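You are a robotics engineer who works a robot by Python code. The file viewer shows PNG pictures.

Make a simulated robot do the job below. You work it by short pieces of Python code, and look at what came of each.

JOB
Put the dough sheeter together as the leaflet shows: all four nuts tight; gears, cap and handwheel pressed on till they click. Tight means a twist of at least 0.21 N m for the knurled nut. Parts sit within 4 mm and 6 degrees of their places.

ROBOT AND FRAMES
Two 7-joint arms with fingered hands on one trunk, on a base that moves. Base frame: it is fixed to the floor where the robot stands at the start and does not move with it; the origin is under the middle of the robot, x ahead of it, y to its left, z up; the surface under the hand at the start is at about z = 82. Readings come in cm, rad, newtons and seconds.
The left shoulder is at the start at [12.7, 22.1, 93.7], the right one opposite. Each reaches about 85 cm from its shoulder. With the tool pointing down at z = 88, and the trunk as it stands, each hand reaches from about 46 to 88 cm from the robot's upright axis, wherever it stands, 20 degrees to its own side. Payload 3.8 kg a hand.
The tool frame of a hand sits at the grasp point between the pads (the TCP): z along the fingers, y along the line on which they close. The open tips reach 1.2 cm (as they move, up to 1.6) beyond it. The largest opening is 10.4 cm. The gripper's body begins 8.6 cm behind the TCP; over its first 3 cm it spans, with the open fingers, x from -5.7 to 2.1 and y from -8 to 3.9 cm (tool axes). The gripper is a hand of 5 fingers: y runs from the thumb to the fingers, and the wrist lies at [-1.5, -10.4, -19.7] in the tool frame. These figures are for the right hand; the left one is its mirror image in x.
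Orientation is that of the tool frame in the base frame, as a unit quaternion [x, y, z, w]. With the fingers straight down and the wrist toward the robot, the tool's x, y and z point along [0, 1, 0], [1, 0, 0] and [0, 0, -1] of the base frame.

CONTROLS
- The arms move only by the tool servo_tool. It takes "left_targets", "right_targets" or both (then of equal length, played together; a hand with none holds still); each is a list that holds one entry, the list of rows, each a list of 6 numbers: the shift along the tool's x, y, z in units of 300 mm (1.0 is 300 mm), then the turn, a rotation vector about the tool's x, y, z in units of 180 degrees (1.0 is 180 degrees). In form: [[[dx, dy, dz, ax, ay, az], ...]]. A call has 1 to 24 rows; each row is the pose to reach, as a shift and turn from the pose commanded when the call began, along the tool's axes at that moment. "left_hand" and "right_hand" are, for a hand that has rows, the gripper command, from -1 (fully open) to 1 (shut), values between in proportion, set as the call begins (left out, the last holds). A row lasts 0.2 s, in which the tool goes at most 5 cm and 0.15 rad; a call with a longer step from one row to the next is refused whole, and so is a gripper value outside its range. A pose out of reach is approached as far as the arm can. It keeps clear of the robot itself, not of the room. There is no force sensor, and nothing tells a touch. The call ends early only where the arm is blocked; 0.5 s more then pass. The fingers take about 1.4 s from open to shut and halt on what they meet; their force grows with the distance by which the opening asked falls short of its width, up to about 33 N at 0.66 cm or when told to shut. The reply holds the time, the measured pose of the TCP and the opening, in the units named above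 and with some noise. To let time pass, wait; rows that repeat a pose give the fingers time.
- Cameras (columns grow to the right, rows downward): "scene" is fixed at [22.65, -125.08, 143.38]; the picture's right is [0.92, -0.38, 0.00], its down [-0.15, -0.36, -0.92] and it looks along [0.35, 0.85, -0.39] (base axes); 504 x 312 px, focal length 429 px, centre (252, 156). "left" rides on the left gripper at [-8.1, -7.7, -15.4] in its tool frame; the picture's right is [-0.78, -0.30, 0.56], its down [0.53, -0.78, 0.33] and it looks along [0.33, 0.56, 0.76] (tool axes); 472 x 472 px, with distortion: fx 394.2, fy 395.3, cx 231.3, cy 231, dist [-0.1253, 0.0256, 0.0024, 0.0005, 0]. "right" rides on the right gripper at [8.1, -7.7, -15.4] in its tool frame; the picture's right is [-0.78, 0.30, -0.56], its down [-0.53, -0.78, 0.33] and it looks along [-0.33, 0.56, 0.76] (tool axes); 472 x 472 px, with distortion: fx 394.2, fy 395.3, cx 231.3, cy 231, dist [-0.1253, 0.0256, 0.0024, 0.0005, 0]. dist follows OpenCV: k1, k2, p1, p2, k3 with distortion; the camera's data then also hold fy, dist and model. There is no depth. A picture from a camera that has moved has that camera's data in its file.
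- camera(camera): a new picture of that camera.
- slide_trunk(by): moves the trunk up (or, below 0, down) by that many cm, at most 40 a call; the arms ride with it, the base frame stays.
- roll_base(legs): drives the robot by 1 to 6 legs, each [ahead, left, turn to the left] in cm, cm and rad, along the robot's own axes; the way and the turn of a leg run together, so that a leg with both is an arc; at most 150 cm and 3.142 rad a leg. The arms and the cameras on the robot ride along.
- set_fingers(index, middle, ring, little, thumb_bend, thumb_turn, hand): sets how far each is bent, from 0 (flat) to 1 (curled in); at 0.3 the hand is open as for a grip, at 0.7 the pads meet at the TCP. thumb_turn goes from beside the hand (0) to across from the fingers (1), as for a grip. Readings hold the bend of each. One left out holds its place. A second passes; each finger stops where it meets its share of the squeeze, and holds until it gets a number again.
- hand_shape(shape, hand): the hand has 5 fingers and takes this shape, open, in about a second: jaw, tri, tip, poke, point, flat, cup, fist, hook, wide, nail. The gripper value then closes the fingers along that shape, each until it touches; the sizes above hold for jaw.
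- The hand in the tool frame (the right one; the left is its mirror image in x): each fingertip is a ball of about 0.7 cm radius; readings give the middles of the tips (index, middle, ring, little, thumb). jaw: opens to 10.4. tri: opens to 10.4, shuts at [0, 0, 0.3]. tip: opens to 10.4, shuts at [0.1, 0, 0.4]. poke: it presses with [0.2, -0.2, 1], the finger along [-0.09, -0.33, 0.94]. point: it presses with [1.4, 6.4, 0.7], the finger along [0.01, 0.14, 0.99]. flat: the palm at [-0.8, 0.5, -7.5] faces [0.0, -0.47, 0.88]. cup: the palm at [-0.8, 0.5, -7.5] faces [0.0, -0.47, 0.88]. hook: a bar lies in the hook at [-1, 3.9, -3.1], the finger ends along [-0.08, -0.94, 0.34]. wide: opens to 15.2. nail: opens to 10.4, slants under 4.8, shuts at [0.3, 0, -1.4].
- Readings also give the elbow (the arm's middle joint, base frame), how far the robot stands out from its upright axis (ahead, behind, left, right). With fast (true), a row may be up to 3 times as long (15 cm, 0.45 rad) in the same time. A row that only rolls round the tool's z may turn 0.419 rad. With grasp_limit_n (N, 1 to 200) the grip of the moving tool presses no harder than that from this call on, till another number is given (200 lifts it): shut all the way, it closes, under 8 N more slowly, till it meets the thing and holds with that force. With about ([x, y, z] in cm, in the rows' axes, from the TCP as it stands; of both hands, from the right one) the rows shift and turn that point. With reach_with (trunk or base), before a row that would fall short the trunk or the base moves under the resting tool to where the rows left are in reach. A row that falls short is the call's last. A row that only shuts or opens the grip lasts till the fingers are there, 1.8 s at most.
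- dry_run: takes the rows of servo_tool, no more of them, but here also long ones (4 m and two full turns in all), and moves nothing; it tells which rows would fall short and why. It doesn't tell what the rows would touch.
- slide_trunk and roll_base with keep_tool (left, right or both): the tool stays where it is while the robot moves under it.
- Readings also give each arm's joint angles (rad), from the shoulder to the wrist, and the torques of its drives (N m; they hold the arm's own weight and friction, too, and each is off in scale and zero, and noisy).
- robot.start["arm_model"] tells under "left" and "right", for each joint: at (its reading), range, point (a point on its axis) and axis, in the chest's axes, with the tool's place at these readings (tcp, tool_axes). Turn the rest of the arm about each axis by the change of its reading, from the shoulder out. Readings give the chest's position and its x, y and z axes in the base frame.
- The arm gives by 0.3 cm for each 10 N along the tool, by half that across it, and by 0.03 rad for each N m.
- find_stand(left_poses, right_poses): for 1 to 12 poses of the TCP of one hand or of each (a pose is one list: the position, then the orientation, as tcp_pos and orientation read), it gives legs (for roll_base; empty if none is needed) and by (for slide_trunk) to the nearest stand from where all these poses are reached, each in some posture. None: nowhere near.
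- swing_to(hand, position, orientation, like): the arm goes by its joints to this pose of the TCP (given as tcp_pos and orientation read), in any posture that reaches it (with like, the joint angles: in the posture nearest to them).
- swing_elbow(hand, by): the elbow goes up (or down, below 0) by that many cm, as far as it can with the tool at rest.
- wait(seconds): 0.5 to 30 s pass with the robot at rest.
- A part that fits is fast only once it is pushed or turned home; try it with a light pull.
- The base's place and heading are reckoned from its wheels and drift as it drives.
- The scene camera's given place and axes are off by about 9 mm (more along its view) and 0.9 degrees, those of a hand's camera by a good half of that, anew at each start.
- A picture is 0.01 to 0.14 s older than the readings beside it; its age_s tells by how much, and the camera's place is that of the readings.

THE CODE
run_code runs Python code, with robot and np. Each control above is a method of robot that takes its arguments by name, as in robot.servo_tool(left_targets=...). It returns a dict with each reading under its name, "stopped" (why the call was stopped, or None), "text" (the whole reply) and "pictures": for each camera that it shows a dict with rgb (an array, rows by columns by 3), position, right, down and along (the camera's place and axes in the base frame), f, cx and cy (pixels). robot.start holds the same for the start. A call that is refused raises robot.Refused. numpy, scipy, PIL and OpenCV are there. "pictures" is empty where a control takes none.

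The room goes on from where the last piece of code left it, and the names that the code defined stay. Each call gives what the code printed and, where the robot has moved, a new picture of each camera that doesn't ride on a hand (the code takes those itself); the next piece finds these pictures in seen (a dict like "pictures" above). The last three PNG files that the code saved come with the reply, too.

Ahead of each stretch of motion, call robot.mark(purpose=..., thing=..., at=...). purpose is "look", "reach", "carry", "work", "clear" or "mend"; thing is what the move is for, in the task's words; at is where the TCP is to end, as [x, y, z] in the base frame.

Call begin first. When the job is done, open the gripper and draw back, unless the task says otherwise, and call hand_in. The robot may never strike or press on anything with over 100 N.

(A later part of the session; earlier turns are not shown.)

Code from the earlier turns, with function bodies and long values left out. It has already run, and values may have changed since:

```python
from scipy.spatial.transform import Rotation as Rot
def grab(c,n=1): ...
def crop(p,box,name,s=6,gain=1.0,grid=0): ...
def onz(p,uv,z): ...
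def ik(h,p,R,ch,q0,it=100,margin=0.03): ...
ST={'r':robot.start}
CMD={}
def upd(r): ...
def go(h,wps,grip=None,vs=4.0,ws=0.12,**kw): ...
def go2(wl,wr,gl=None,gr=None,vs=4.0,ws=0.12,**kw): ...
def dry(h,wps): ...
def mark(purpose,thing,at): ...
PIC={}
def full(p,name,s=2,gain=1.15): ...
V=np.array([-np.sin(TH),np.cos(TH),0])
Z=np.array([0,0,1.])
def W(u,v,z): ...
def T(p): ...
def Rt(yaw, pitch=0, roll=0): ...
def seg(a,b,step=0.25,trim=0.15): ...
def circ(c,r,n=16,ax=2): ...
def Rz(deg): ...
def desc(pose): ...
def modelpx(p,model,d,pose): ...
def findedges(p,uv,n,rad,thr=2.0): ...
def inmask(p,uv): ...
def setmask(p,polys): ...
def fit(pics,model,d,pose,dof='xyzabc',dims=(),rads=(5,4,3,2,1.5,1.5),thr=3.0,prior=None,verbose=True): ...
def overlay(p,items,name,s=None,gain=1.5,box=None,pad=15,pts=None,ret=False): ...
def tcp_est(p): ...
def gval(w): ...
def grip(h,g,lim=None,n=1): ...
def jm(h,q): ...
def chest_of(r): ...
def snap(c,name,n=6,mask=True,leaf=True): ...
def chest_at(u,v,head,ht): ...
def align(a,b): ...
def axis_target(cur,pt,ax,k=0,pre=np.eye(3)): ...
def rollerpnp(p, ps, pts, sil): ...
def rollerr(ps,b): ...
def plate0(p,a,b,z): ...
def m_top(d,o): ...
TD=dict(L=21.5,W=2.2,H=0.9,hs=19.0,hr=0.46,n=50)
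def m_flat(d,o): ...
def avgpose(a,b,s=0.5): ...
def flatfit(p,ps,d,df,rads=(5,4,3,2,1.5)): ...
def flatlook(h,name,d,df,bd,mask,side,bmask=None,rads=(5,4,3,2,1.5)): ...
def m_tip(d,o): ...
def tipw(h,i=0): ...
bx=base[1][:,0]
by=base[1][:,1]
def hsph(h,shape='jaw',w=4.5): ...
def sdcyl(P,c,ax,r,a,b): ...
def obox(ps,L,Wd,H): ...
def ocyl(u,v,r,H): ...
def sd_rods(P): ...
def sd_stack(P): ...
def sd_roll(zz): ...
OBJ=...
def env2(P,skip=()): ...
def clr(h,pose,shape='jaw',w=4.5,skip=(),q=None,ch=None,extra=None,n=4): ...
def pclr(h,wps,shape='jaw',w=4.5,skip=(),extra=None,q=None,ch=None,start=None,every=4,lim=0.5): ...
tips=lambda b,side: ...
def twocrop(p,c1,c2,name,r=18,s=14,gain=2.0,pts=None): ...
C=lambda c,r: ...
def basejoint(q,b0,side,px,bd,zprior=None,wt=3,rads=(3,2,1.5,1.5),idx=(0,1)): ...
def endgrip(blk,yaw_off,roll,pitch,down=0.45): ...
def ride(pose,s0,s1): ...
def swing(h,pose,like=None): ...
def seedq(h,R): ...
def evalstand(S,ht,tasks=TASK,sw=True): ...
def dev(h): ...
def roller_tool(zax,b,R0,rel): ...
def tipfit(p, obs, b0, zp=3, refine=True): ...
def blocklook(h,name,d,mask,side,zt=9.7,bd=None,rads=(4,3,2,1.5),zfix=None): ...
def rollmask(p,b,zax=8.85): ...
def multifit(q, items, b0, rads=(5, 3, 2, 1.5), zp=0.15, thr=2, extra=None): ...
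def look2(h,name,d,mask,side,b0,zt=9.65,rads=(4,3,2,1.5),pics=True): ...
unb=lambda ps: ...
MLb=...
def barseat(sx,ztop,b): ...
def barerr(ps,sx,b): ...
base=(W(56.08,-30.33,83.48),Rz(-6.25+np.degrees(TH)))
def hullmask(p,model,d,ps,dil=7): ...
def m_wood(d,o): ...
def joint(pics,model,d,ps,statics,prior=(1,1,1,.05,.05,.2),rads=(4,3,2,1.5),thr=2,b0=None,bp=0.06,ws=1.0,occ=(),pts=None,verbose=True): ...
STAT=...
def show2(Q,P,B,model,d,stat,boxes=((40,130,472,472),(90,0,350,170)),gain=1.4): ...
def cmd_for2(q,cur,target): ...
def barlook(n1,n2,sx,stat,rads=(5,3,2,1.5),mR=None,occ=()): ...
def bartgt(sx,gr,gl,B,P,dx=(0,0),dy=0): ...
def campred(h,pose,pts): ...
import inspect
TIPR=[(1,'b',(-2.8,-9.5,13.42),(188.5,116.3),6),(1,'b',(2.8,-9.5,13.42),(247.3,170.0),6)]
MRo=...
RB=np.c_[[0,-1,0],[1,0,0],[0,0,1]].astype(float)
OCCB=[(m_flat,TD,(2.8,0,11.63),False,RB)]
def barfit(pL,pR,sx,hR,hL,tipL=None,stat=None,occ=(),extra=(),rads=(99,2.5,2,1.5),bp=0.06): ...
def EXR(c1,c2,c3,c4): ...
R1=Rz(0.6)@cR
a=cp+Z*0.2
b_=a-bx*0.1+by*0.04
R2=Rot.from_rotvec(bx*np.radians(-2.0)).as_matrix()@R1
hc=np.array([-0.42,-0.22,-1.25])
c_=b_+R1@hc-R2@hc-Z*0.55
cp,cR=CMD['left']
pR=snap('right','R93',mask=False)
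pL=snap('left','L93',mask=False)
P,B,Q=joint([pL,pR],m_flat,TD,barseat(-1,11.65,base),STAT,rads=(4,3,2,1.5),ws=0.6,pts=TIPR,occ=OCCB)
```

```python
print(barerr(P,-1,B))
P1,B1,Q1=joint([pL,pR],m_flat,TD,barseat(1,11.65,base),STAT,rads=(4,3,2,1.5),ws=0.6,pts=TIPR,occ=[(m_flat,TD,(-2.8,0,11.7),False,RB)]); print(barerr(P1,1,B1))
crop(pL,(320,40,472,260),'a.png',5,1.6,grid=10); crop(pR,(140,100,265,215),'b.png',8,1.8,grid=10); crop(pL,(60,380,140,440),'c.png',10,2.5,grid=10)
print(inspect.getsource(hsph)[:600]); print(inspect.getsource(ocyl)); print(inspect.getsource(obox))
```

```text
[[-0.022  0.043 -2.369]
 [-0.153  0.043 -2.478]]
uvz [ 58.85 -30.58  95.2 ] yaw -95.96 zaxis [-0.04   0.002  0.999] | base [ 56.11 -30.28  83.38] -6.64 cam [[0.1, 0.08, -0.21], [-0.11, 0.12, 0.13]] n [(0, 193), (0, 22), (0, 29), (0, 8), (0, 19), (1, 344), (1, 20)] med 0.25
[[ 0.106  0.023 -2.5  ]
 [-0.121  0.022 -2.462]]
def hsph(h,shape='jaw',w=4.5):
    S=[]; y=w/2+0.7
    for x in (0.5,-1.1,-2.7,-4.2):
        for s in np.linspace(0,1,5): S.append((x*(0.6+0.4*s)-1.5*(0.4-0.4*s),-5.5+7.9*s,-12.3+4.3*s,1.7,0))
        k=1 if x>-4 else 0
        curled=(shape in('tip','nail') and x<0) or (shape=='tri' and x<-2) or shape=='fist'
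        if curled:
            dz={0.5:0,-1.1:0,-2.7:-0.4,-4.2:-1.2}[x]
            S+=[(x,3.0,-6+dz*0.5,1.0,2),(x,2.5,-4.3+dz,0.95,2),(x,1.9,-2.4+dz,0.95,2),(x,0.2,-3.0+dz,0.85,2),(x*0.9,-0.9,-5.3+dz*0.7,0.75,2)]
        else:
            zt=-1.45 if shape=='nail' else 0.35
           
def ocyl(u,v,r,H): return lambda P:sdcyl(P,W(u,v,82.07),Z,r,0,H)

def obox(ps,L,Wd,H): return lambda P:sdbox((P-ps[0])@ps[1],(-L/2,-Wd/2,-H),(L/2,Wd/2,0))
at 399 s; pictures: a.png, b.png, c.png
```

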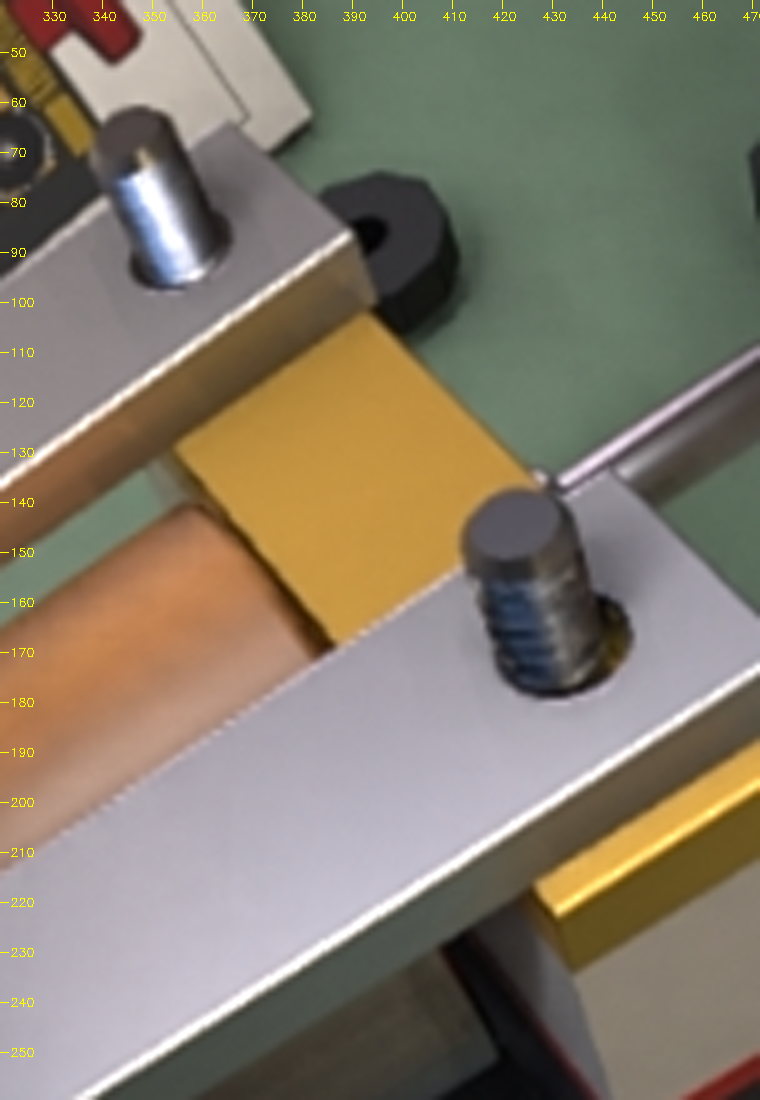

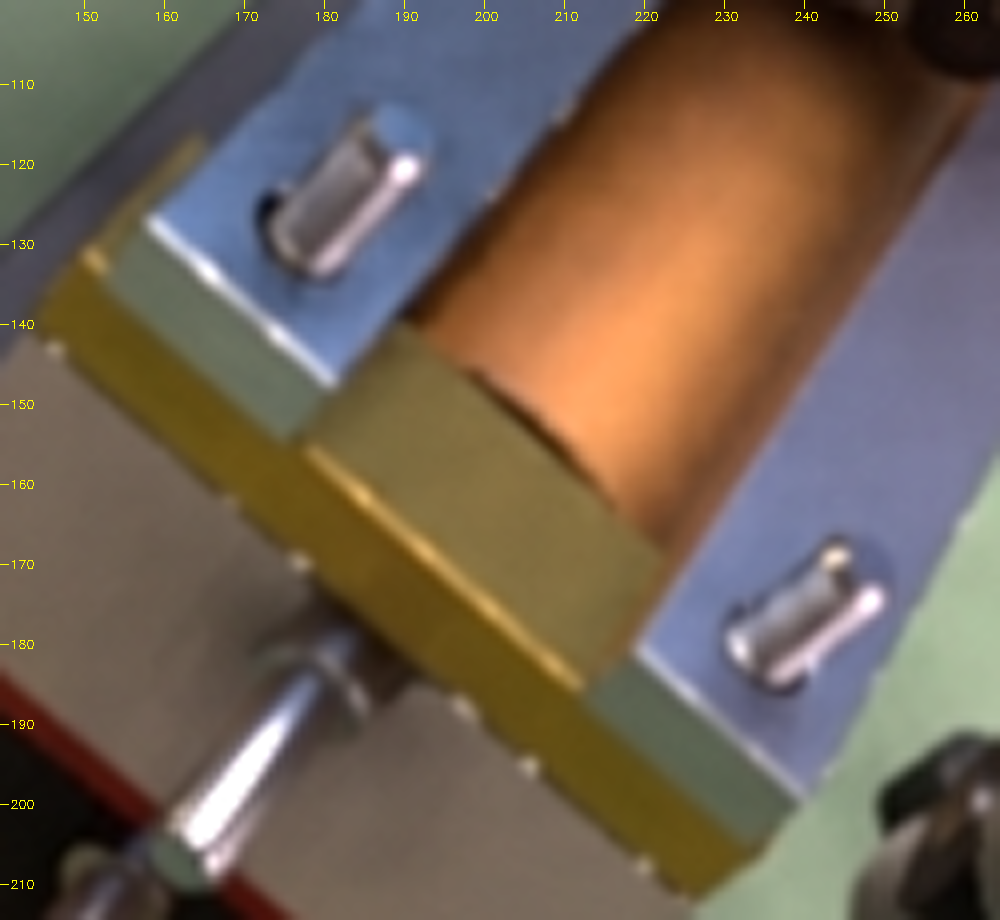

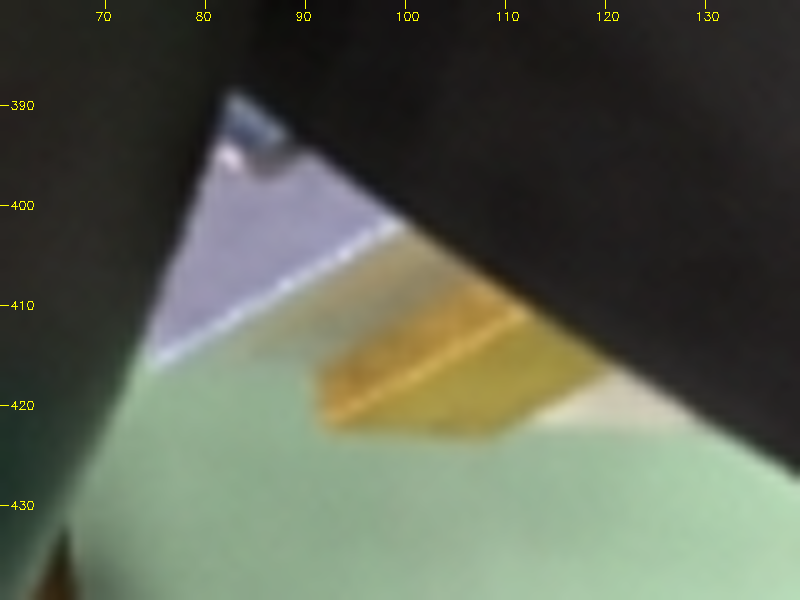

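```python
OBJ['barF']=obox(barseat(-1,11.9,base),21.4,2.14,1.1); OBJ['barB']=obox(barseat(1,11.9,base),21.4,2.14,1.1)
def m_nut(d,o):
    R_,H,hr=d['R'],d['H'],d['hr']; N=d.get('N',10); a=np.arange(N+1)*2*np.pi/N; Vx=np.c_[R_*np.cos(a),R_*np.sin(a),0*a]; E=[];vis=[]
    fv=[(o-(Vx[i]+Vx[i+1])/2)@((Vx[i]+Vx[i+1])/2)>0 for i in range(N)]
    for i in range(N):
        E.append(seg(Vx[i],Vx[i+1],4,0.12)); vis+=[True]*4
        E.append(seg(Vx[i]-[0,0,H],Vx[i+1]-[0,0,H],4,0.12)); vis+=[bool(fv[i])]*4
        E.append(seg(Vx[i],Vx[i]-[0,0,H],5,0.15)); vis+=[fv[i]!=fv[i-1]]*5
    E.append(circ((0,0,0),hr,20)); vis+=[True]*20
    return np.vstack(E),np.array(vis)
ND=dict(R=1.36,H=1.5,hr=0.4)
def nutfit(pics,pos,dof='xyc',dims=(),d=None,rads=(4,3,2,1.5),thr=1.5,yaws=(0,12,24),R0=np.eye(3),prior=None):
    best=None
    for y in yaws:
        ps_,dd=fit(pics,m_nut,d or ND,(np.array(pos,float),R0@Rz(y)),dof,dims,rads,thr,prior=prior,verbose=False); sc=0
        for p in pics:
            uv,n,vis=modelpx(p,m_nut,dd,ps_); off,ok,g=findedges(p,uv,n,1.5,thr); ok&=vis&~inmask(p,uv); sc+=(np.exp(-off[ok]**2/0.15)*np.clip(g[ok]/8,0,1)).sum()
        if best is None or sc>best[0]: best=(sc,ps_,dd)
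    print('nut',desc(best[1]),{k:round(float(v),3) for k,v in best[2].items()},'score %.1f'%best[0]); return best[1],best[2]
qR=Q[1]
nA0=onz(qR,(154.3,366.5),83.57); nB0=onz(qR,(217.3,336.3),83.57); print(T(nA0),T(nB0))
nA,dA=nutfit([qR],nA0,dims=('R','H','hr')); nB,dB=nutfit([qR],nB0,dims=('R','H','hr'))
overlay(qR,[(m_nut,dA,nA),(m_nut,dB,nB)],'a.png',gain=2.2,box=(125,312,240,395),s=9)
```

```text
[ 61.89707375 -51.19380317  83.57      ] [ 66.61557307 -45.88520534  83.57      ]
nut uvz [ 61.88 -51.16  83.57] yaw -0.77 zaxis [0. 0. 1.] {'R': 1.392, 'H': 1.077, 'hr': 0.424} score 70.7
nut uvz [ 66.65 -45.86  83.57] yaw -16.82 zaxis [0. 0. 1.] {'R': 1.398, 'H': 1.013, 'hr': 0.403} score 74.7
at 399 s; pictures: a.png
```

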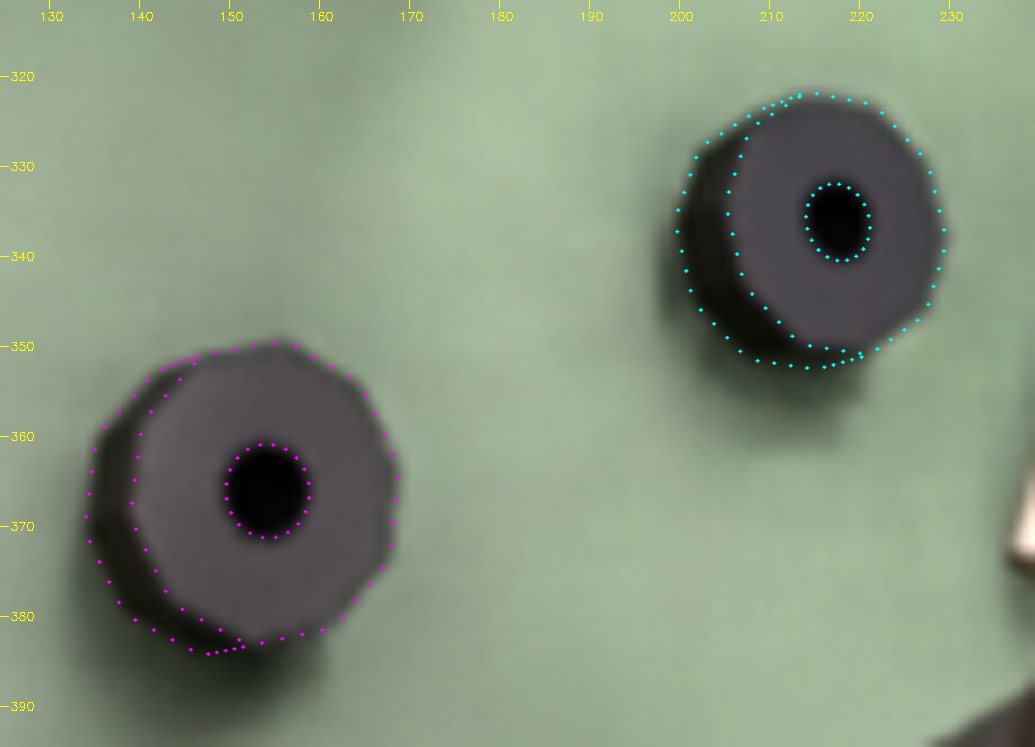

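```python
ND=dict(R=1.41,H=1.1,hr=0.41)
nA,dA=nutfit([qR],onz(qR,(154.3,366.5),83.17),dims=('R','H','hr')); nB,dB=nutfit([qR],onz(qR,(217.3,336.3),83.17),dims=('R','H','hr'))
print(T(onz(PIC['L86'],(409.5,114),83.17)))
crop(grab('scene',6),(270,190,350,235),'a.png',12,1.6,grid=10)
ch=chest_of(ST['r'])
rod=lambda sx,sy,z=13.42,b=None:(b or base)[0]+(b or base)[1]@np.array([sx*2.8,sy*9.5,z])
def yawscan(h,pos,yaws,q0=None,pitch=0,roll=0,shape='tri',w=4.2,skip=()):
    q=np.array(ST['r'][h+'_joint angles']) if q0 is None else q0
    for y in yaws:
        c,q,e=clr(h,(pos,Rt(y,pitch,roll)),shape,w,skip,q,None,None,3); print(y,'e %.3f jm %.2f'%(e,jm(h,q)),q.round(2),c)
    return q
for sx in (1,-1):
    print('right rod',sx); yawscan('right',rod(sx,-1,12.9),[90,110,130,145,130,110,90,70,50,30,10,-10,-30,-45,-60],skip=('rods',))
```

```text
nut uvz [ 62.03 -51.04  83.17] yaw -0.74 zaxis [0. 0. 1.] {'R': 1.41, 'H': 1.089, 'hr': 0.429} score 71.0
nut uvz [ 66.86 -45.67  83.17] yaw -16.80 zaxis [0. 0. 1.] {'R': 1.416, 'H': 1.025, 'hr': 0.408} score 74.4
[ 67.0175237  -46.01622069  83.17      ]
right rod 1
90 e 0.000 jm 0.45 [ 1.48  0.58 -1.14  1.39  1.91 -1.56 -1.13] [(-0.1, 'barB', 'tip'), (1.3, 'wood', 'tip'), (1.7, 'stack', 'tip')]
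110 e 0.000 jm 0.24 [ 1.52  0.45 -1.17  1.19  1.94 -1.77 -1.46] [(-0.1, 'barB', 'tip'), (0.9, 'wood', 'tip'), (1.4, 'stack', 'tip')]
130 e 0.000 jm 0.04 [ 1.58  0.32 -1.21  1.02  1.93 -1.97 -1.79] [(-0.1, 'barB', 'tip'), (0.8, 'wood', 'tip'), (1.1, 'stack', 'tip')]
145 e 0.000 jm 0.00 [ 1.71  0.25 -1.47  0.92  2.06 -2.01 -2.08] [(0.3, 'barB', 'tip'), (0.8, 'wood', 'tip'), (1.1, 'stack', 'tip')]
130 e 0.000 jm 0.13 [ 1.69  0.34 -1.44  1.02  2.11 -1.87 -1.84] [(-0.1, 'barB', 'tip'), (0.8, 'wood', 'tip'), (1.1, 'stack', 'tip')]
110 e 0.000 jm 0.35 [ 1.67  0.48 -1.42  1.19  2.13 -1.66 -1.52] [(-0.1, 'barB', 'tip'), (0.9, 'wood', 'tip'), (1.4, 'stack', 'tip')]
90 e 0.000 jm 0.58 [ 1.66  0.62 -1.42  1.39  2.1  -1.42 -1.19] [(-0.1, 'barB', 'tip'), (1.3, 'wood', 'tip'), (1.7, 'stack', 'tip')]
70 e 0.000 jm 0.81 [ 1.68  0.75 -1.46  1.58  2.   -1.2  -0.83] [(-0.1, 'barB', 'tip'), (1.5, 'stack', 'tip'), (1.8, 'wood', 'tip')]
50 e 0.000 jm 0.76 [ 1.74  0.84 -1.53  1.75  1.82 -1.01 -0.38] [(-0.1, 'barB', 'tip'), (1.4, 'stack', 'tip'), (2.5, 'barF', 'tip')]
30 e 0.000 jm 0.62 [ 1.82  0.88 -1.62  1.89  1.54 -0.93  0.16] [(0.4, 'barB', 'tip'), (1.1, 'stack', 'tip'), (1.6, 'barF', 'tip')]
10 e 0.000 jm 0.52 [ 1.88  0.86 -1.68  1.99  1.26 -1.02  0.71] [(0.9, 'barB', 'tip'), (1.1, 'stack', 'tip'), (1.2, 'barF', 'tip')]
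-10 e 0.000 jm 0.48 [ 1.9   0.79 -1.7   2.03  1.1  -1.21  1.17] [(1.0, 'barB', 'tip'), (1.1, 'barF', 'tip'), (1.1, 'stack', 'tip')]
-30 e 0.000 jm 0.51 [ 1.92  0.67 -1.71  2.    1.05 -1.45  1.54] [(0.8, 'barB', 'tip'), (0.8, 'wood', 'tip'), (1.1, 'stack', 'tip')]
-45 e 0.000 jm 0.39 [ 1.91  0.58 -1.71  1.94  1.08 -1.62  1.78] [(0.5, 'barB', 'tip'), (0.8, 'wood', 'tip'), (1.2, 'stack', 'tip')]
-60 e 0.000 jm 0.24 [ 1.9   0.49 -1.7   1.85  1.13 -1.77  1.99] [(0.1, 'barB', 'tip'), (0.9, 'wood', 'tip'), (1.4, 'stack', 'tip')]
right rod -1
90 e 0.000 jm 0.50 [ 1.42  0.75 -1.11  1.67  1.93 -1.51 -1.03] [(-0.1, 'barF', 'tip'), (1.3, 'wood', 'tip'), (1.7, 'stack', 'tip')]
110 e 0.000 jm 0.29 [ 1.45  0.62 -1.14  1.52  1.98 -1.71 -1.33] [(-0.1, 'barF', 'tip'), (1.4, 'stack', 'tip'), (1.8, 'wood', 'tip')]
130 e 0.000 jm 0.10 [ 1.5   0.51 -1.17  1.39  1.99 -1.91 -1.62] [(-0.1, 'barF', 'tip'), (1.2, 'stack', 'tip'), (1.9, 'barB', 'tip')]
145 e 0.000 jm 0.00 [ 1.57  0.44 -1.27  1.32  2.01 -2.01 -1.85] [(0.3, 'barF', 'tip'), (1.1, 'stack', 'tip'), (1.4, 'barB', 'tip')]
130 e 0.000 jm 0.13 [ 1.54  0.52 -1.25  1.39  2.03 -1.87 -1.64] [(-0.1, 'barF', 'tip'), (1.2, 'stack', 'tip'), (1.9, 'barB', 'tip')]
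110 e 0.000 jm 0.33 [ 1.51  0.64 -1.22  1.52  2.03 -1.67 -1.35] [(-0.1, 'barF', 'tip'), (1.4, 'stack', 'tip'), (1.8, 'wood', 'tip')]
90 e 0.000 jm 0.55 [ 1.49  0.77 -1.21  1.67  1.98 -1.46 -1.05] [(-0.1, 'barF', 'tip'), (1.3, 'wood', 'tip'), (1.7, 'stack', 'tip')]
70 e 0.000 jm 0.68 [ 1.48  0.88 -1.22  1.84  1.87 -1.26 -0.69] [(-0.1, 'barF', 'tip'), (0.9, 'wood', 'tip'), (1.5, 'stack', 'tip')]
50 e 0.000 jm 0.52 [ 1.51  0.97 -1.26  1.99  1.67 -1.11 -0.27] [(-0.1, 'barF', 'tip'), (0.8, 'wood', 'tip'), (1.2, 'stack', 'tip')]
30 e 0.000 jm 0.39 [ 1.55  1.01 -1.31  2.12  1.41 -1.08  0.24] [(0.4, 'barF', 'tip'), (0.8, 'wood', 'tip'), (1.0, 'barB', 'tip')]
10 e 0.000 jm 0.30 [ 1.58  0.99 -1.35  2.21  1.15 -1.2   0.73] [(0.8, 'wood', 'tip'), (0.9, 'barB', 'tip'), (0.9, 'barF', 'tip')]
-10 e 0.000 jm 0.27 [ 1.6   0.9  -1.38  2.25  0.99 -1.43  1.16] [(1.0, 'barF', 'tip'), (1.0, 'wood', 'tip'), (1.1, 'barB', 'tip')]
-30 e 0.000 jm 0.30 [ 1.62  0.77 -1.4   2.22  0.92 -1.69  1.52] [(0.8, 'barF', 'tip'), (1.1, 'barB', 'tip'), (1.1, 'stack', 'tip')]
-45 e 0.000 jm 0.13 [ 1.62  0.67 -1.4   2.16  0.92 -1.87  1.76] [(0.5, 'barF', 'tip'), (1.1, 'stack', 'tip'), (1.4, 'barB', 'tip')]
-60 e 0.000 jm 0.00 [ 1.66  0.58 -1.45  2.07  0.99 -2.01  2.01] [(0.1, 'barF', 'tip'), (1.2, 'stack', 'tip'), (1.9, 'barB', 'tip')]
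at 399 s; pictures: a.png
```

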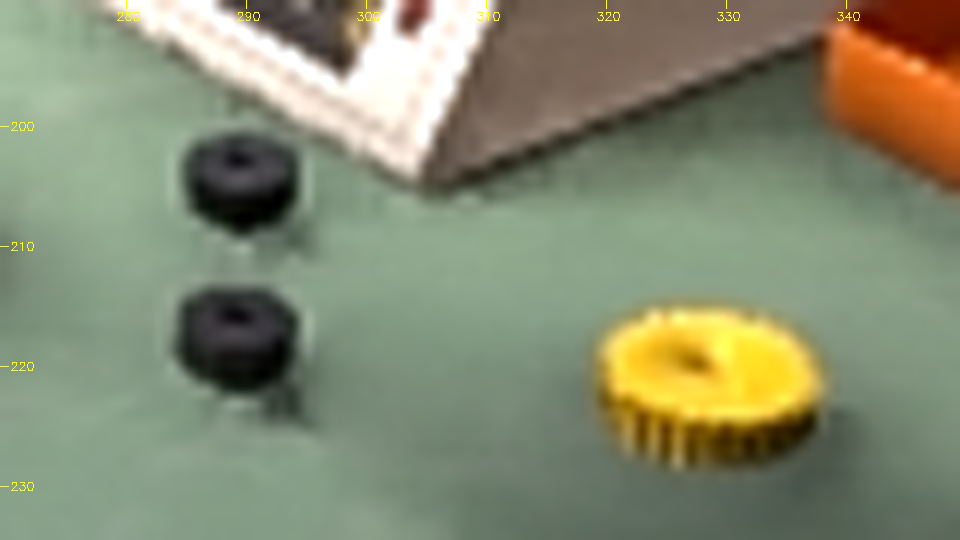

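```python
OBJ['nutA']=ocyl(62.03,-51.04,1.41,1.1); OBJ['nutB']=ocyl(66.9,-45.7,1.41,1.1)
print('A'); yawscan('right',W(62.03,-51.04,83.15),[92,100,110,120,70],skip=('nutA','table'))
print('B'); yawscan('right',W(66.9,-45.7,83.15),[92,100,110,120,70,50],skip=('nutB','table'))
print('C'); yawscan('left',W(93,-2.3,83.15),[0,20,40,60,80,40,0,-20,-40,-60,-80],skip=('nutC','table'))
print('D'); yawscan('left',W(47.8,25,83.15),[0,20,40,0,-20,-40,-60,-80,-100],skip=('nutD','table'))
for sx in (1,-1):
    print('left rod',sx); yawscan('left',rod(sx,1,12.95),[0,30,45,60,30,-10,-50,-90,-110,-125,-135],skip=('rods','barF','barB','wood','stack'))
```

```text
A
92 e 0.000 jm 0.40 [ 1.41  0.39 -1.19  0.68  1.83 -1.6  -1.73] [(2.4, 'nutB', 'finger'), (3.4, 'plate', 'finger'), (5.0, 'gearA', 'tip')]
100 e 0.000 jm 0.31 [ 1.45  0.28 -1.22  0.5   1.81 -1.7  -1.91] [(2.7, 'nutB', 'tip'), (3.5, 'plate', 'finger'), (4.7, 'gearA', 'tip')]
110 e 0.023 jm 0.06 [ 1.53  0.06 -1.25  0.1   1.75 -1.81 -2.23] [(2.8, 'nutB', 'curled'), (3.3, 'plate', 'finger'), (4.4, 'gearA', 'tip')]
120 e 0.077 jm 0.06 [ 1.54  0.04 -1.26  0.1   1.69 -1.88 -2.37] [(2.9, 'nutB', 'curled'), (3.3, 'plate', 'finger'), (4.2, 'gearA', 'tip')]
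70 e 0.177 jm 0.00 [ 1.52  0.09 -1.17  0.03  1.83 -1.6  -1.73] [(1.7, 'nutB', 'finger'), (3.9, 'plate', 'finger'), (5.1, 'gearA', 'curled')]
B
92 e 0.038 jm 0.02 [ 1.53 -0.03 -1.21  0.06  1.8  -1.61 -1.92] [(1.1, 'leaflet', 'curled'), (3.4, 'nutA', 'tip'), (3.7, 'wedge', 'tip')]
100 e 0.092 jm 0.02 [ 1.54 -0.04 -1.22  0.06  1.77 -1.68 -2.03] [(1.4, 'leaflet', 'curled'), (3.4, 'wedge', 'curled'), (3.7, 'nutA', 'tip')]
110 e 0.149 jm 0.02 [ 1.55 -0.06 -1.23  0.06  1.73 -1.75 -2.16] [(1.8, 'leaflet', 'curled'), (3.1, 'wedge', 'curled'), (3.7, 'plate', 'finger')]
120 e 0.197 jm 0.02 [ 1.56 -0.08 -1.25  0.06  1.69 -1.82 -2.3 ] [(1.9, 'leaflet', 'tip'), (3.2, 'plate', 'finger'), (3.2, 'wedge', 'curled')]
70 e 0.094 jm 0.00 [ 1.53 -0.02 -1.15  0.03  1.8  -1.47 -1.64] [(0.7, 'leaflet', 'curled'), (2.5, 'nutA', 'tip'), (3.3, 'wedge', 'finger')]
50 e 0.216 jm 0.00 [ 1.53 -0.02 -1.19  0.03  1.81 -1.35 -1.34] [(0.7, 'leaflet', 'tip'), (2.2, 'nutA', 'tip'), (3.4, 'wedge', 'finger')]
C
0 e 0.000 jm 0.78 [ 1.62  0.74 -1.78  0.89  1.26 -0.77  0.73] [(0.9, 'leaflet', 'wrist'), (1.9, 'wedge', 'cam'), (2.5, 'gearB', 'curled')]
20 e 0.000 jm 0.73 [ 1.64  0.65 -1.84  0.84  1.13 -0.95  1.16] [(-2.5, 'leaflet', 'wrist'), (2.0, 'gearB', 'curled'), (2.7, 'wedge', 'cam')]
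40 e 0.000 jm 0.57 [ 1.62  0.47 -1.84  0.61  1.12 -1.14  1.41] [(-2.5, 'leaflet', 'wrist'), (1.2, 'gearB', 'tip'), (2.2, 'wedge', 'wrist')]
60 e 0.081 jm 0.00 [ 1.54  0.15 -1.84  0.03  1.21 -1.24  1.46] [(-1.7, 'leaflet', 'wrist'), (0.0, 'wedge', 'wrist'), (0.5, 'gearB', 'tip')]
80 e 0.223 jm 0.00 [ 1.55  0.14 -1.86  0.03  1.23 -1.44  1.75] [(-2.0, 'leaflet', 'wrist'), (-0.8, 'wedge', 'wrist'), (-0.5, 'wall', 'cam')]
40 e 0.040 jm 0.00 [ 1.55  0.18 -1.82  0.03  1.27 -1.07  1.12] [(-1.7, 'leaflet', 'fore'), (1.2, 'gearB', 'tip'), (1.8, 'wedge', 'wrist')]
0 e 0.131 jm 0.00 [ 1.54  0.3  -1.57  0.03  1.54 -0.85  0.12] [(0.9, 'leaflet', 'wrist'), (1.9, 'wedge', 'cam'), (2.5, 'gearB', 'curled')]
-20 e 0.094 jm 0.00 [ 1.53  0.36 -1.4   0.03  1.72 -0.86 -0.44] [(-0.0, 'leaflet', 'cam'), (2.4, 'gearB', 'tip'), (2.6, 'wall', 'palm')]
-40 e 0.012 jm 0.00 [ 1.52  0.4  -1.27  0.03  1.85 -0.95 -0.92] [(0.5, 'leaflet', 'cam'), (1.4, 'gearB', 'tip'), (1.8, 'wall', 'palm')]
-60 e 0.136 jm 0.00 [ 1.52  0.42 -1.18  0.03  1.89 -1.13 -1.28] [(0.7, 'gearB', 'tip'), (1.5, 'wall', 'palm'), (4.3, 'leaflet', 'cam')]
-80 e 0.288 jm 0.00 [ 1.53  0.43 -1.14  0.03  1.86 -1.33 -1.58] [(0.4, 'gearB', 'tip'), (1.7, 'wall', 'palm'), (8.0, 'leaflet', 'j7')]
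D
0 e 0.000 jm 0.00 [ 1.17  2.56 -1.86  2.41  0.93 -0.23  0.65] [(26.3, 'blue1', 'finger'), (30.8, 'blue2', 'finger'), (32.6, 'wheel', 'finger')]
20 e 0.000 jm 0.00 [ 1.28  2.57 -1.9   2.51  0.52 -0.55  1.29] [(27.1, 'blue1', 'finger'), (30.9, 'blue2', 'finger'), (33.7, 'barF', 'cam')]
40 e 0.065 jm 0.00 [ 1.53  2.52 -1.97  2.51  0.57 -0.94  1.44] [(28.3, 'blue1', 'finger'), (31.6, 'blue2', 'finger'), (32.0, 'barF', 'cam')]
0 e 0.000 jm 0.03 [ 1.07  2.54 -1.82  2.41  0.7  -0.17  0.94] [(26.3, 'blue1', 'finger'), (30.8, 'blue2', 'finger'), (32.6, 'wheel', 'finger')]
-20 e 0.000 jm 0.11 [ 0.73  2.46 -1.69  2.28  0.68  0.22  0.82] [(26.0, 'blue1', 'finger'), (30.7, 'blue2', 'finger'), (32.0, 'wheel', 'finger')]
-40 e 0.000 jm 0.17 [ 0.52  2.39 -1.57  2.15  0.52  0.5   0.78] [(25.8, 'blue1', 'finger'), (30.4, 'blue2', 'curled'), (31.9, 'wheel', 'finger')]
-60 e 0.000 jm 0.23 [ 0.4   2.33 -1.47  2.03  0.33  0.71  0.73] [(26.0, 'blue1', 'curled'), (30.2, 'blue2', 'palm'), (31.8, 'wheel', 'finger')]
-80 e 0.000 jm 0.29 [ 0.32  2.28 -1.35  1.93  0.13  0.88  0.66] [(25.5, 'blue1', 'curled'), (30.4, 'blue2', 'curled'), (31.3, 'wheel', 'curled')]
-100 e 0.000 jm 0.33 [ 0.24  2.23 -1.22  1.86 -0.06  1.01  0.57] [(25.5, 'blue1', 'curled'), (30.9, 'blue2', 'curled'), (31.0, 'wheel', 'palm')]
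left rod 1
0 e 0.000 jm 0.32 [ 1.85  0.78 -1.63  2.19  1.03 -1.67  1.74] [(5.7, 'steel', 'tip'), (11.9, 'cap', 'tip'), (11.9, 'plate', 'tip')]
30 e 0.000 jm 0.03 [ 1.82  0.59 -1.61  2.02  1.15 -1.97  2.21] [(5.7, 'steel', 'tip'), (11.9, 'plate', 'tip'), (12.4, 'cap', 'tip')]
45 e 0.000 jm 0.00 [ 1.91  0.51 -1.7   1.9   1.32 -2.01  2.46] [(5.7, 'steel', 'tip'), (11.9, 'plate', 'tip'), (12.7, 'cap', 'tip')]
60 e 0.000 jm 0.00 [ 1.98  0.43 -1.79  1.78  1.51 -2.01  2.68] [(5.8, 'steel', 'tip'), (11.9, 'plate', 'tip'), (13.1, 'cap', 'tip')]
30 e 0.000 jm 0.19 [ 2.04  0.56 -1.82  2.02  1.29 -1.82  2.27] [(5.7, 'steel', 'tip'), (11.9, 'plate', 'tip'), (12.4, 'cap', 'tip')]
-10 e 0.000 jm 0.29 [ 2.07  0.82 -1.85  2.22  1.1  -1.43  1.64] [(5.8, 'steel', 'tip'), (11.8, 'cap', 'tip'), (11.9, 'plate', 'tip')]
-50 e 0.000 jm 0.30 [ 2.07  1.04 -1.87  2.21  1.27 -0.97  0.79] [(6.4, 'steel', 'tip'), (11.7, 'cap', 'tip'), (11.9, 'plate', 'tip')]
-90 e 0.000 jm 0.53 [ 1.98  1.04 -1.8   1.98  1.9  -0.9  -0.36] [(6.0, 'steel', 'tip'), (11.9, 'plate', 'tip'), (12.0, 'cap', 'tip')]
-110 e 0.000 jm 0.69 [ 1.91  0.96 -1.73  1.82  2.13 -1.06 -0.83] [(5.8, 'steel', 'tip'), (11.9, 'plate', 'tip'), (12.4, 'cap', 'tip')]
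-125 e 0.000 jm 0.63 [ 1.87  0.88 -1.69  1.7   2.23 -1.22 -1.11] [(5.7, 'steel', 'tip'), (11.9, 'plate', 'tip'), (12.7, 'cap', 'tip')]
-135 e 0.000 jm 0.59 [ 1.85  0.82 -1.67  1.62  2.27 -1.33 -1.27] [(5.7, 'steel', 'tip'), (11.9, 'plate', 'tip'), (12.9, 'cap', 'tip')]
left rod -1
0 e 0.000 jm 0.17 [ 1.85  0.76 -1.61  2.35  1.07 -1.77  1.89] [(5.7, 'steel', 'tip'), (11.9, 'plate', 'tip'), (13.2, 'table', 'tip')]
30 e 0.000 jm 0.00 [ 1.88  0.57 -1.64  2.17  1.27 -2.01  2.4 ] [(6.1, 'steel', 'tip'), (11.9, 'plate', 'tip'), (13.2, 'table', 'tip')]
45 e 0.000 jm 0.00 [ 1.98  0.49 -1.74  2.06  1.46 -2.01  2.65] [(6.4, 'steel', 'tip'), (11.9, 'plate', 'tip'), (13.2, 'table', 'tip')]
60 e 0.000 jm 0.00 [ 2.03  0.42 -1.8   1.95  1.63 -2.01  2.86] [(6.5, 'steel', 'tip'), (11.9, 'plate', 'tip'), (13.2, 'table', 'tip')]
30 e 0.000 jm 0.14 [ 2.07  0.54 -1.81  2.17  1.38 -1.86  2.44] [(6.1, 'steel', 'tip'), (11.9, 'plate', 'tip'), (13.2, 'table', 'tip')]
-10 e 0.000 jm 0.13 [ 2.11  0.81 -1.85  2.39  1.12 -1.51  1.79] [(5.7, 'steel', 'tip'), (11.9, 'plate', 'tip'), (13.2, 'table', 'tip')]
-50 e 0.000 jm 0.12 [ 2.11  1.08 -1.89  2.4   1.21 -1.03  0.94] [(5.7, 'steel', 'tip'), (11.9, 'plate', 'tip'), (13.2, 'table', 'tip')]
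-90 e 0.000 jm 0.32 [ 2.06  1.11 -1.86  2.19  1.82 -0.86 -0.2 ] [(5.8, 'steel', 'tip'), (11.9, 'plate', 'tip'), (13.2, 'table', 'tip')]
-110 e 0.000 jm 0.46 [ 1.98  1.04 -1.8   2.05  2.09 -0.98 -0.7 ] [(6.0, 'steel', 'tip'), (11.9, 'plate', 'tip'), (13.2, 'table', 'tip')]
-125 e 0.000 jm 0.57 [ 1.94  0.97 -1.75  1.94  2.21 -1.13 -1.  ] [(6.2, 'steel', 'tip'), (11.9, 'plate', 'tip'), (13.2, 'table', 'tip')]
-135 e 0.000 jm 0.60 [ 1.91  0.91 -1.73  1.87  2.26 -1.23 -1.16] [(6.4, 'steel', 'tip'), (11.9, 'plate', 'tip'), (13.2, 'table', 'tip')]
at 399 s; pictures: none, as the robot has not moved
```

```python
def reach(h,pos,R,ch,q0=None):
    q,e=ik(h,pos,R,ch,seedq(h,R) if q0 is None else q0,it=80,margin=0.12)
    return ('%.2f'%min(jm(h,q),9) if e<2e-3 else '  - '),q
S0=(12.7,-15.2,-20.6)
def scan(S,hts,items):
    for nm,h,pos,Rs in items:
        print(nm,h)
        for ht in hts:
            ch=chest_at(*S,ht); print('  ht',ht,[reach(h,pos,R,ch)[0] for R in Rs])
items=[('nutA 40..120','right',W(62,-51,83.1),[Rt(y) for y in (40,60,80,100,120)]),
('nutB 40..120','right',W(66.9,-45.7,83.1),[Rt(y) for y in (40,60,80,100,120)]),
('gearA -6..100 roll-20','right',W(69,-58.6,83.1),[Rt(y,0,-20) for y in (-6,20,45,70,100)]),
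('cap -30..100 roll-20','right',W(66.5,-25.5,83.1),[Rt(y,0,-20) for y in (-30,-6,20,45,70,100)]),
('rodRB','right',rod(1,-1,12.9),[Rt(y) for y in (-50,-30,40,110,125,135)]),
('rodRF','right',rod(-1,-1,12.9),[Rt(y) for y in (-50,-30,40,110,125,135)]),
('rodLB','left',rod(1,1,12.9),[Rt(y) for y in (45,30,10,-50,-120,-140,-160)]),
('rodLF','left',rod(-1,1,12.9),[Rt(y) for y in (45,30,10,-50,-120,-140,-160)]),
('C 0..-90','left',W(93,-2.3,83.1),[Rt(y) for y in (0,-15,-30,-45,-60,-90)]),
('D 0..-120','left',W(47.8,25,83.1),[Rt(y) for y in (0,-30,-60,-90,-120)])]
scan(S0,(16.6,13,10,7),items)
```

```text
nutA 40..120 right
  ht 16.6 ['1.09', '0.88', '0.64', '0.38', '  - ']
  ht 13 ['0.98', '0.84', '0.61', '0.37', '0.16']
  ht 10 ['0.90', '0.79', '0.57', '0.35', '0.15']
  ht 7 ['0.83', '0.74', '0.53', '0.32', '0.12']
nutB 40..120 right
  ht 16.6 ['1.02', '0.89', '0.63', '  - ', '  - ']
  ht 13 ['1.04', '0.85', '0.62', '0.34', '  - ']
  ht 10 ['0.98', '0.81', '0.59', '0.35', '  - ']
  ht 7 ['0.91', '0.77', '0.56', '0.33', '0.12']
gearA -6..100 roll-20 right
  ht 16.6 ['0.95', '1.07', '1.13', '0.79', '  - ']
  ht 13 ['0.93', '1.06', '1.16', '0.90', '  - ']
  ht 10 ['0.85', '0.98', '1.10', '0.86', '0.40']
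  ht 7 ['0.77', '0.91', '1.03', '0.82', '0.40']
cap -30..100 roll-20 right
  ht 16.6 ['0.21', '0.40', '0.59', '0.72', '0.76', '0.67']
  ht 13 ['0.25', '0.43', '0.62', '0.75', '0.80', '0.72']
  ht 10 ['0.24', '0.44', '0.63', '0.75', '0.82', '0.75']
  ht 7 ['0.18', '0.38', '0.64', '0.70', '0.78', '0.77']
rodRB right
  ht 16.6 ['0.23', '0.44', '0.66', '0.35', '0.21', '0.12']
  ht 13 ['0.15', '0.36', '0.62', '0.31', '0.16', '0.12']
  ht 10 ['0.12', '0.29', '0.60', '0.27', '0.13', '0.12']
  ht 7 ['0.14', '0.22', '0.60', '0.23', '0.12', '0.12']
rodRF right
  ht 16.6 ['0.15', '0.28', '0.43', '0.43', '0.29', '0.20']
  ht 13 ['0.13', '0.26', '0.40', '0.38', '0.24', '0.16']
  ht 10 ['0.15', '0.22', '0.39', '0.34', '0.20', '0.12']
  ht 7 ['0.12', '0.16', '0.39', '0.29', '0.16', '0.12']
rodLB left
  ht 16.6 ['0.12', '0.13', '0.16', '0.29', '0.74', '0.55', '0.36']
  ht 13 ['0.13', '0.12', '0.12', '0.26', '0.68', '0.50', '0.32']
  ht 10 ['0.14', '0.13', '0.13', '0.25', '0.62', '0.45', '0.27']
  ht 7 ['0.12', '0.13', '0.13', '0.26', '0.57', '0.40', '0.23']
rodLF left
  ht 16.6 ['0.13', '0.12', '0.12', '  - ', '0.52', '0.64', '0.46']
  ht 13 ['0.14', '0.13', '0.12', '  - ', '0.49', '0.58', '0.41']
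  ht 10 ['0.12', '0.14', '0.12', '  - ', '0.47', '0.54', '0.37']
  ht 7 ['0.12', '0.12', '0.13', '  - ', '0.47', '0.49', '0.33']
C 0..-90 left
  ht 16.6 ['0.89', '0.83', '0.68', '0.30', '  - ', '  - ']
  ht 13 ['1.04', '1.00', '0.88', '0.66', '  - ', '  - ']
  ht 10 ['0.95', '1.04', '1.00', '0.82', '0.50', '  - ']
  ht 7 ['0.87', '0.96', '0.99', '0.93', '0.68', '  - ']
D 0..-120 left
  ht 16.6 ['  - ', '  - ', '0.13', '0.33', '0.49']
  ht 13 ['  - ', '  - ', '  - ', '0.23', '0.39']
  ht 10 ['  - ', '  - ', '  - ', '0.16', '0.32']
  ht 7 ['  - ', '  - ', '  - ', '  - ', '0.26']
at 399 s; pictures: none, as the robot has not moved
```

```python
cp,cR=CMD['left']
mark('clear','tie bar',cp+Z*7)
go('left',[(cp+Z*2.5,cR,1.2),(cp+Z*7+V*1.5,Rt(-14),2.5)])
mark('reach','knurled nut',W(62.03,-51.04,83.15))
r=upd(robot.hand_shape(shape='tri',hand='right')); print(r['right_fingertips'],r['right_gripper_width'])
r=upd(robot.hand_shape(shape='tri',hand='left')); print(r['left_fingertips'])
wl=[(W(53,-5,101),Rt(-50),4),(W(49,18,95),Rt(-92),4),(W(47.8,25,88.5),Rt(-100),3)]
wr=[(W(61.5,-51.2,92),Rt(90),2.5),(W(62.03,-51.04,87),Rt(90),2)]
pclr('left',wl,'tri',6,every=4); pclr('right',wr,'tri',6,every=3)
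dry('left',wl); dry('right',wr)
```

```text
left uvz [ 53.26 -28.31 100.91] d [-0.04  0.02  0.15] drot [-0.1 -0.2  0.1] yaw -13.9 z [ 0. -0. -1.] w 3.05 q [ 1.9   0.56 -1.52  2.18  1.14 -1.7   1.69] elb [ 54.   7. 119.] t 401.6
[[0.76, 5.86, 0.21], [-0.83, 5.57, 0.36], [-2.49, -0.72, -5.62], [-3.56, -0.89, -6.2], [0.05, -5.94, 0.22]] 10.04
[[-0.79, 5.83, 0.3], [0.88, 5.52, 0.51], [2.5, -0.69, -5.48], [3.66, -0.77, -6.17], [-0.09, -5.9, 0.21]]
[ 53.3 -25.4 100.8] [(4.5, 'barB', 'tip'), (4.7, 'barF', 'tip'), (5.2, 'rods', 'tip')] e 0.000 jm 0.24
[ 53.1 -13.7 100.9] [(4.7, 'rods', 'tip'), (5.3, 'barF', 'tip'), (6.3, 'barB', 'tip')] e 0.041 jm 0.00
[ 53.1 -10.8 100.9] [(6.9, 'rods', 'tip'), (7.1, 'barF', 'tip'), (8.0, 'stack', 'tip')] e 0.066 jm 0.00
[ 53.   -7.9 101. ] [(9.3, 'barF', 'tip'), (9.3, 'rods', 'tip'), (10.0, 'stack', 'tip')] e 0.071 jm 0.00
[ 53.  -5. 101.] [(11.6, 'barF', 'tip'), (11.9, 'rods', 'tip'), (12.3, 'stack', 'tip')] e 0.058 jm 0.00
[ 52.6  -2.7 100.4] [(13.4, 'barF', 'tip'), (13.7, 'rods', 'finger'), (13.9, 'stack', 'tip')] e 0.049 jm 0.00
[52.2 -0.4 99.8] [(15.2, 'barF', 'finger'), (15.6, 'rods', 'finger'), (15.6, 'stack', 'tip')] e 0.030 jm 0.00
[51.   6.5 98. ] [(14.8, 'table', 'tip'), (18.9, 'nutD', 'tip'), (21.1, 'barF', 'finger')] e 0.000 jm 0.09
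[49.4 15.7 95.6] [(11.7, 'nutD', 'tip'), (12.4, 'table', 'tip'), (26.0, 'blue1', 'curled')] e 0.000 jm 0.26
[48.1 23.3 90.1] [(5.5, 'nutD', 'tip'), (6.9, 'table', 'tip'), (26.4, 'blue1', 'curled')] e 0.000 jm 0.19
[47.8 25.  88.5] [(4.4, 'nutD', 'tip'), (5.3, 'table', 'tip'), (26.8, 'blue1', 'curled')] e 0.000 jm 0.18
q [ 2.24  2.35 -1.9   1.9   1.9  -1.83 -1.65]
[ 58.3 -52.6  99.2] [(7.6, 'barB', 'tip'), (7.9, 'wood', 'tip'), (8.0, 'rods', 'tip')] e 0.000 jm 0.20
[ 60.7 -51.6  93.8] [(5.1, 'barB', 'finger'), (5.2, 'stack', 'finger'), (5.8, 'wood', 'tip')] e 0.000 jm 0.30
[ 61.9 -51.1  88.7] [(4.8, 'stack', 'finger'), (4.9, 'nutA', 'tip'), (5.1, 'nutB', 'tip')] e 0.000 jm 0.37
[ 62. -51.  87.] [(3.4, 'nutA', 'tip'), (3.7, 'nutB', 'tip'), (3.8, 'table', 'tip')] e 0.000 jm 0.39
q [ 1.44  0.44 -1.18  0.78  1.85 -1.62 -1.62]
left hand would fall short: row 1, 2, 3 (row 1: joint 4 at its end (1 is at the shoulder); short by 11.5 cm and 0.297 rad; another posture of the arm reaches the last pose; with reach_with the robot looks for a place from which the rows are in reach)
left 
every row is in reach
right
at 403 s; pictures: scene
```

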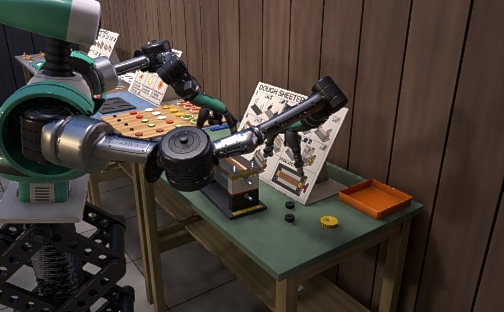

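```python
for yend in (-100,-115):
    wl=[(W(57,-15,101),Rt(-45),4),(W(60,-2,99),Rt(-75),4),(W(56,16,94),Rt(yend+5),4),(W(47.8,25,87.5),Rt(yend),3)]
    pclr('left',wl,'tri',6,every=4); dry('left',wl+[(W(47.8,25,83.1),Rt(yend))])
```

```text
[ 53.8 -26.4 100.8] [(4.3, 'barB', 'tip'), (4.9, 'barF', 'tip'), (5.2, 'wood', 'tip')] e 0.000 jm 0.28
[ 55.9 -18.8 100.9] [(3.0, 'rods', 'tip'), (4.5, 'barB', 'tip'), (5.1, 'barF', 'tip')] e 0.000 jm 0.13
[ 57.9 -11.3 100.4] [(6.2, 'rods', 'tip'), (6.4, 'barB', 'tip'), (7.2, 'barF', 'tip')] e 0.000 jm 0.14
[59.6 -3.9 99.3] [(12.2, 'barB', 'tip'), (12.4, 'rods', 'finger'), (12.6, 'barF', 'tip')] e 0.000 jm 0.29
[57.6  8.8 96. ] [(12.8, 'table', 'tip'), (18.0, 'nutD', 'tip'), (19.5, 'leaflet', 'tip')] e 0.000 jm 0.44
[52.7 19.6 91.4] [(7.8, 'nutD', 'tip'), (8.2, 'table', 'tip'), (22.0, 'blue1', 'curled')] e 0.000 jm 0.45
[47.8 25.  87.5] [(3.5, 'nutD', 'tip'), (4.3, 'table', 'tip'), (26.5, 'blue1', 'curled')] e 0.000 jm 0.31
q [ 1.72  2.25 -1.76  1.9   2.15 -1.52 -1.81]
every row is in reach
left 
[ 53.8 -26.4 100.8] [(4.3, 'barB', 'tip'), (4.9, 'barF', 'tip'), (5.2, 'wood', 'tip')] e 0.000 jm 0.28
[ 55.9 -18.8 100.9] [(3.0, 'rods', 'tip'), (4.5, 'barB', 'tip'), (5.1, 'barF', 'tip')] e 0.000 jm 0.13
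[ 57.9 -11.3 100.4] [(6.2, 'rods', 'tip'), (6.4, 'barB', 'tip'), (7.2, 'barF', 'tip')] e 0.000 jm 0.14
[59.6 -3.9 99.3] [(12.2, 'barB', 'tip'), (12.4, 'rods', 'finger'), (12.6, 'barF', 'tip')] e 0.000 jm 0.29
[58.5  4.8 97.1] [(13.9, 'table', 'tip'), (17.5, 'leaflet', 'curled'), (19.3, 'wheel', 'tip')] e 0.000 jm 0.43
[56.5 13.8 94.6] [(11.4, 'table', 'tip'), (14.6, 'nutD', 'tip'), (20.2, 'blue1', 'curled')] e 0.000 jm 0.48
[51.1 21.4 90.1] [(6.3, 'nutD', 'tip'), (6.9, 'table', 'tip'), (23.6, 'blue1', 'curled')] e 0.000 jm 0.39
[47.8 25.  87.5] [(3.5, 'nutD', 'tip'), (4.3, 'table', 'tip'), (26.8, 'blue1', 'curled')] e 0.000 jm 0.38
q [ 1.69  2.17 -1.75  1.86  2.12 -1.63 -1.99]
every row is in reach
left
at 403 s; pictures: scene
```

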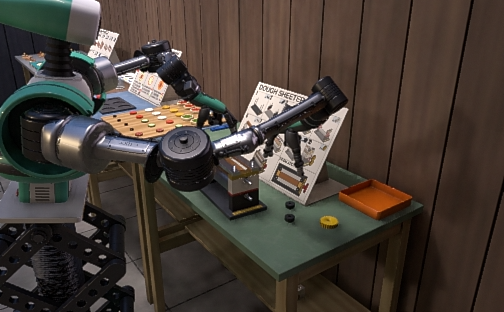

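```python
wl=[(W(57,-15,101),Rt(-45),4),(W(60,-2,99),Rt(-75),4),(W(56,16,94),Rt(-100),4),(W(47.8,25,86.5),Rt(-105),3)]
wr=[(W(61.5,-51.2,92),Rt(90),1.5),(W(62.03,-51.04,86),Rt(90),1.2)]
mark('reach','knurled nuts',W(62.03,-51.04,83.15))
go2(wl,wr,gval(4.6),gval(4.6))
print(ST['r']['right_fingertips'],ST['r']['left_fingertips'])
pL=snap('left','L94',mask=False); pR=snap('right','R94',mask=False); full(pL,'a.png',2,1.5); full(pR,'b.png',2,1.5)
```

```text
left uvz [47.91 25.21 86.48] d [ 0.11  0.21 -0.02] drot [-0.3 -0.1  0.1] yaw -104.9 z [ 0.   -0.01 -1.  ] w 4.71 q [ 1.74  2.22 -1.81  1.86  2.12 -1.55 -1.89] elb [ 20.  33. 113.] t 407.9
right uvz [ 61.98 -51.11  85.83] d [-0.05 -0.07 -0.17] drot [-0.1 -0.2  0. ] yaw 90.0 z [ 0. -0. -1.] w 4.58 q [ 1.42  0.43 -1.17  0.77  1.84 -1.61 -1.64] elb [ 31. -56. 107.] t 407.9
[[0.93, 3.0, 0.5], [-1.0, 2.93, 0.32], [-2.51, -0.63, -5.48], [-3.56, -0.89, -6.2], [-0.05, -3.09, 0.33]] [[-0.96, 3.01, 0.45], [0.96, 3.02, 0.3], [2.5, -0.69, -5.48], [3.66, -0.77, -6.17], [0.02, -3.01, 0.29]]
L94 leaf pts 0
R94 leaf pts 10
at 408 s; pictures: scene, a.png, b.png
```

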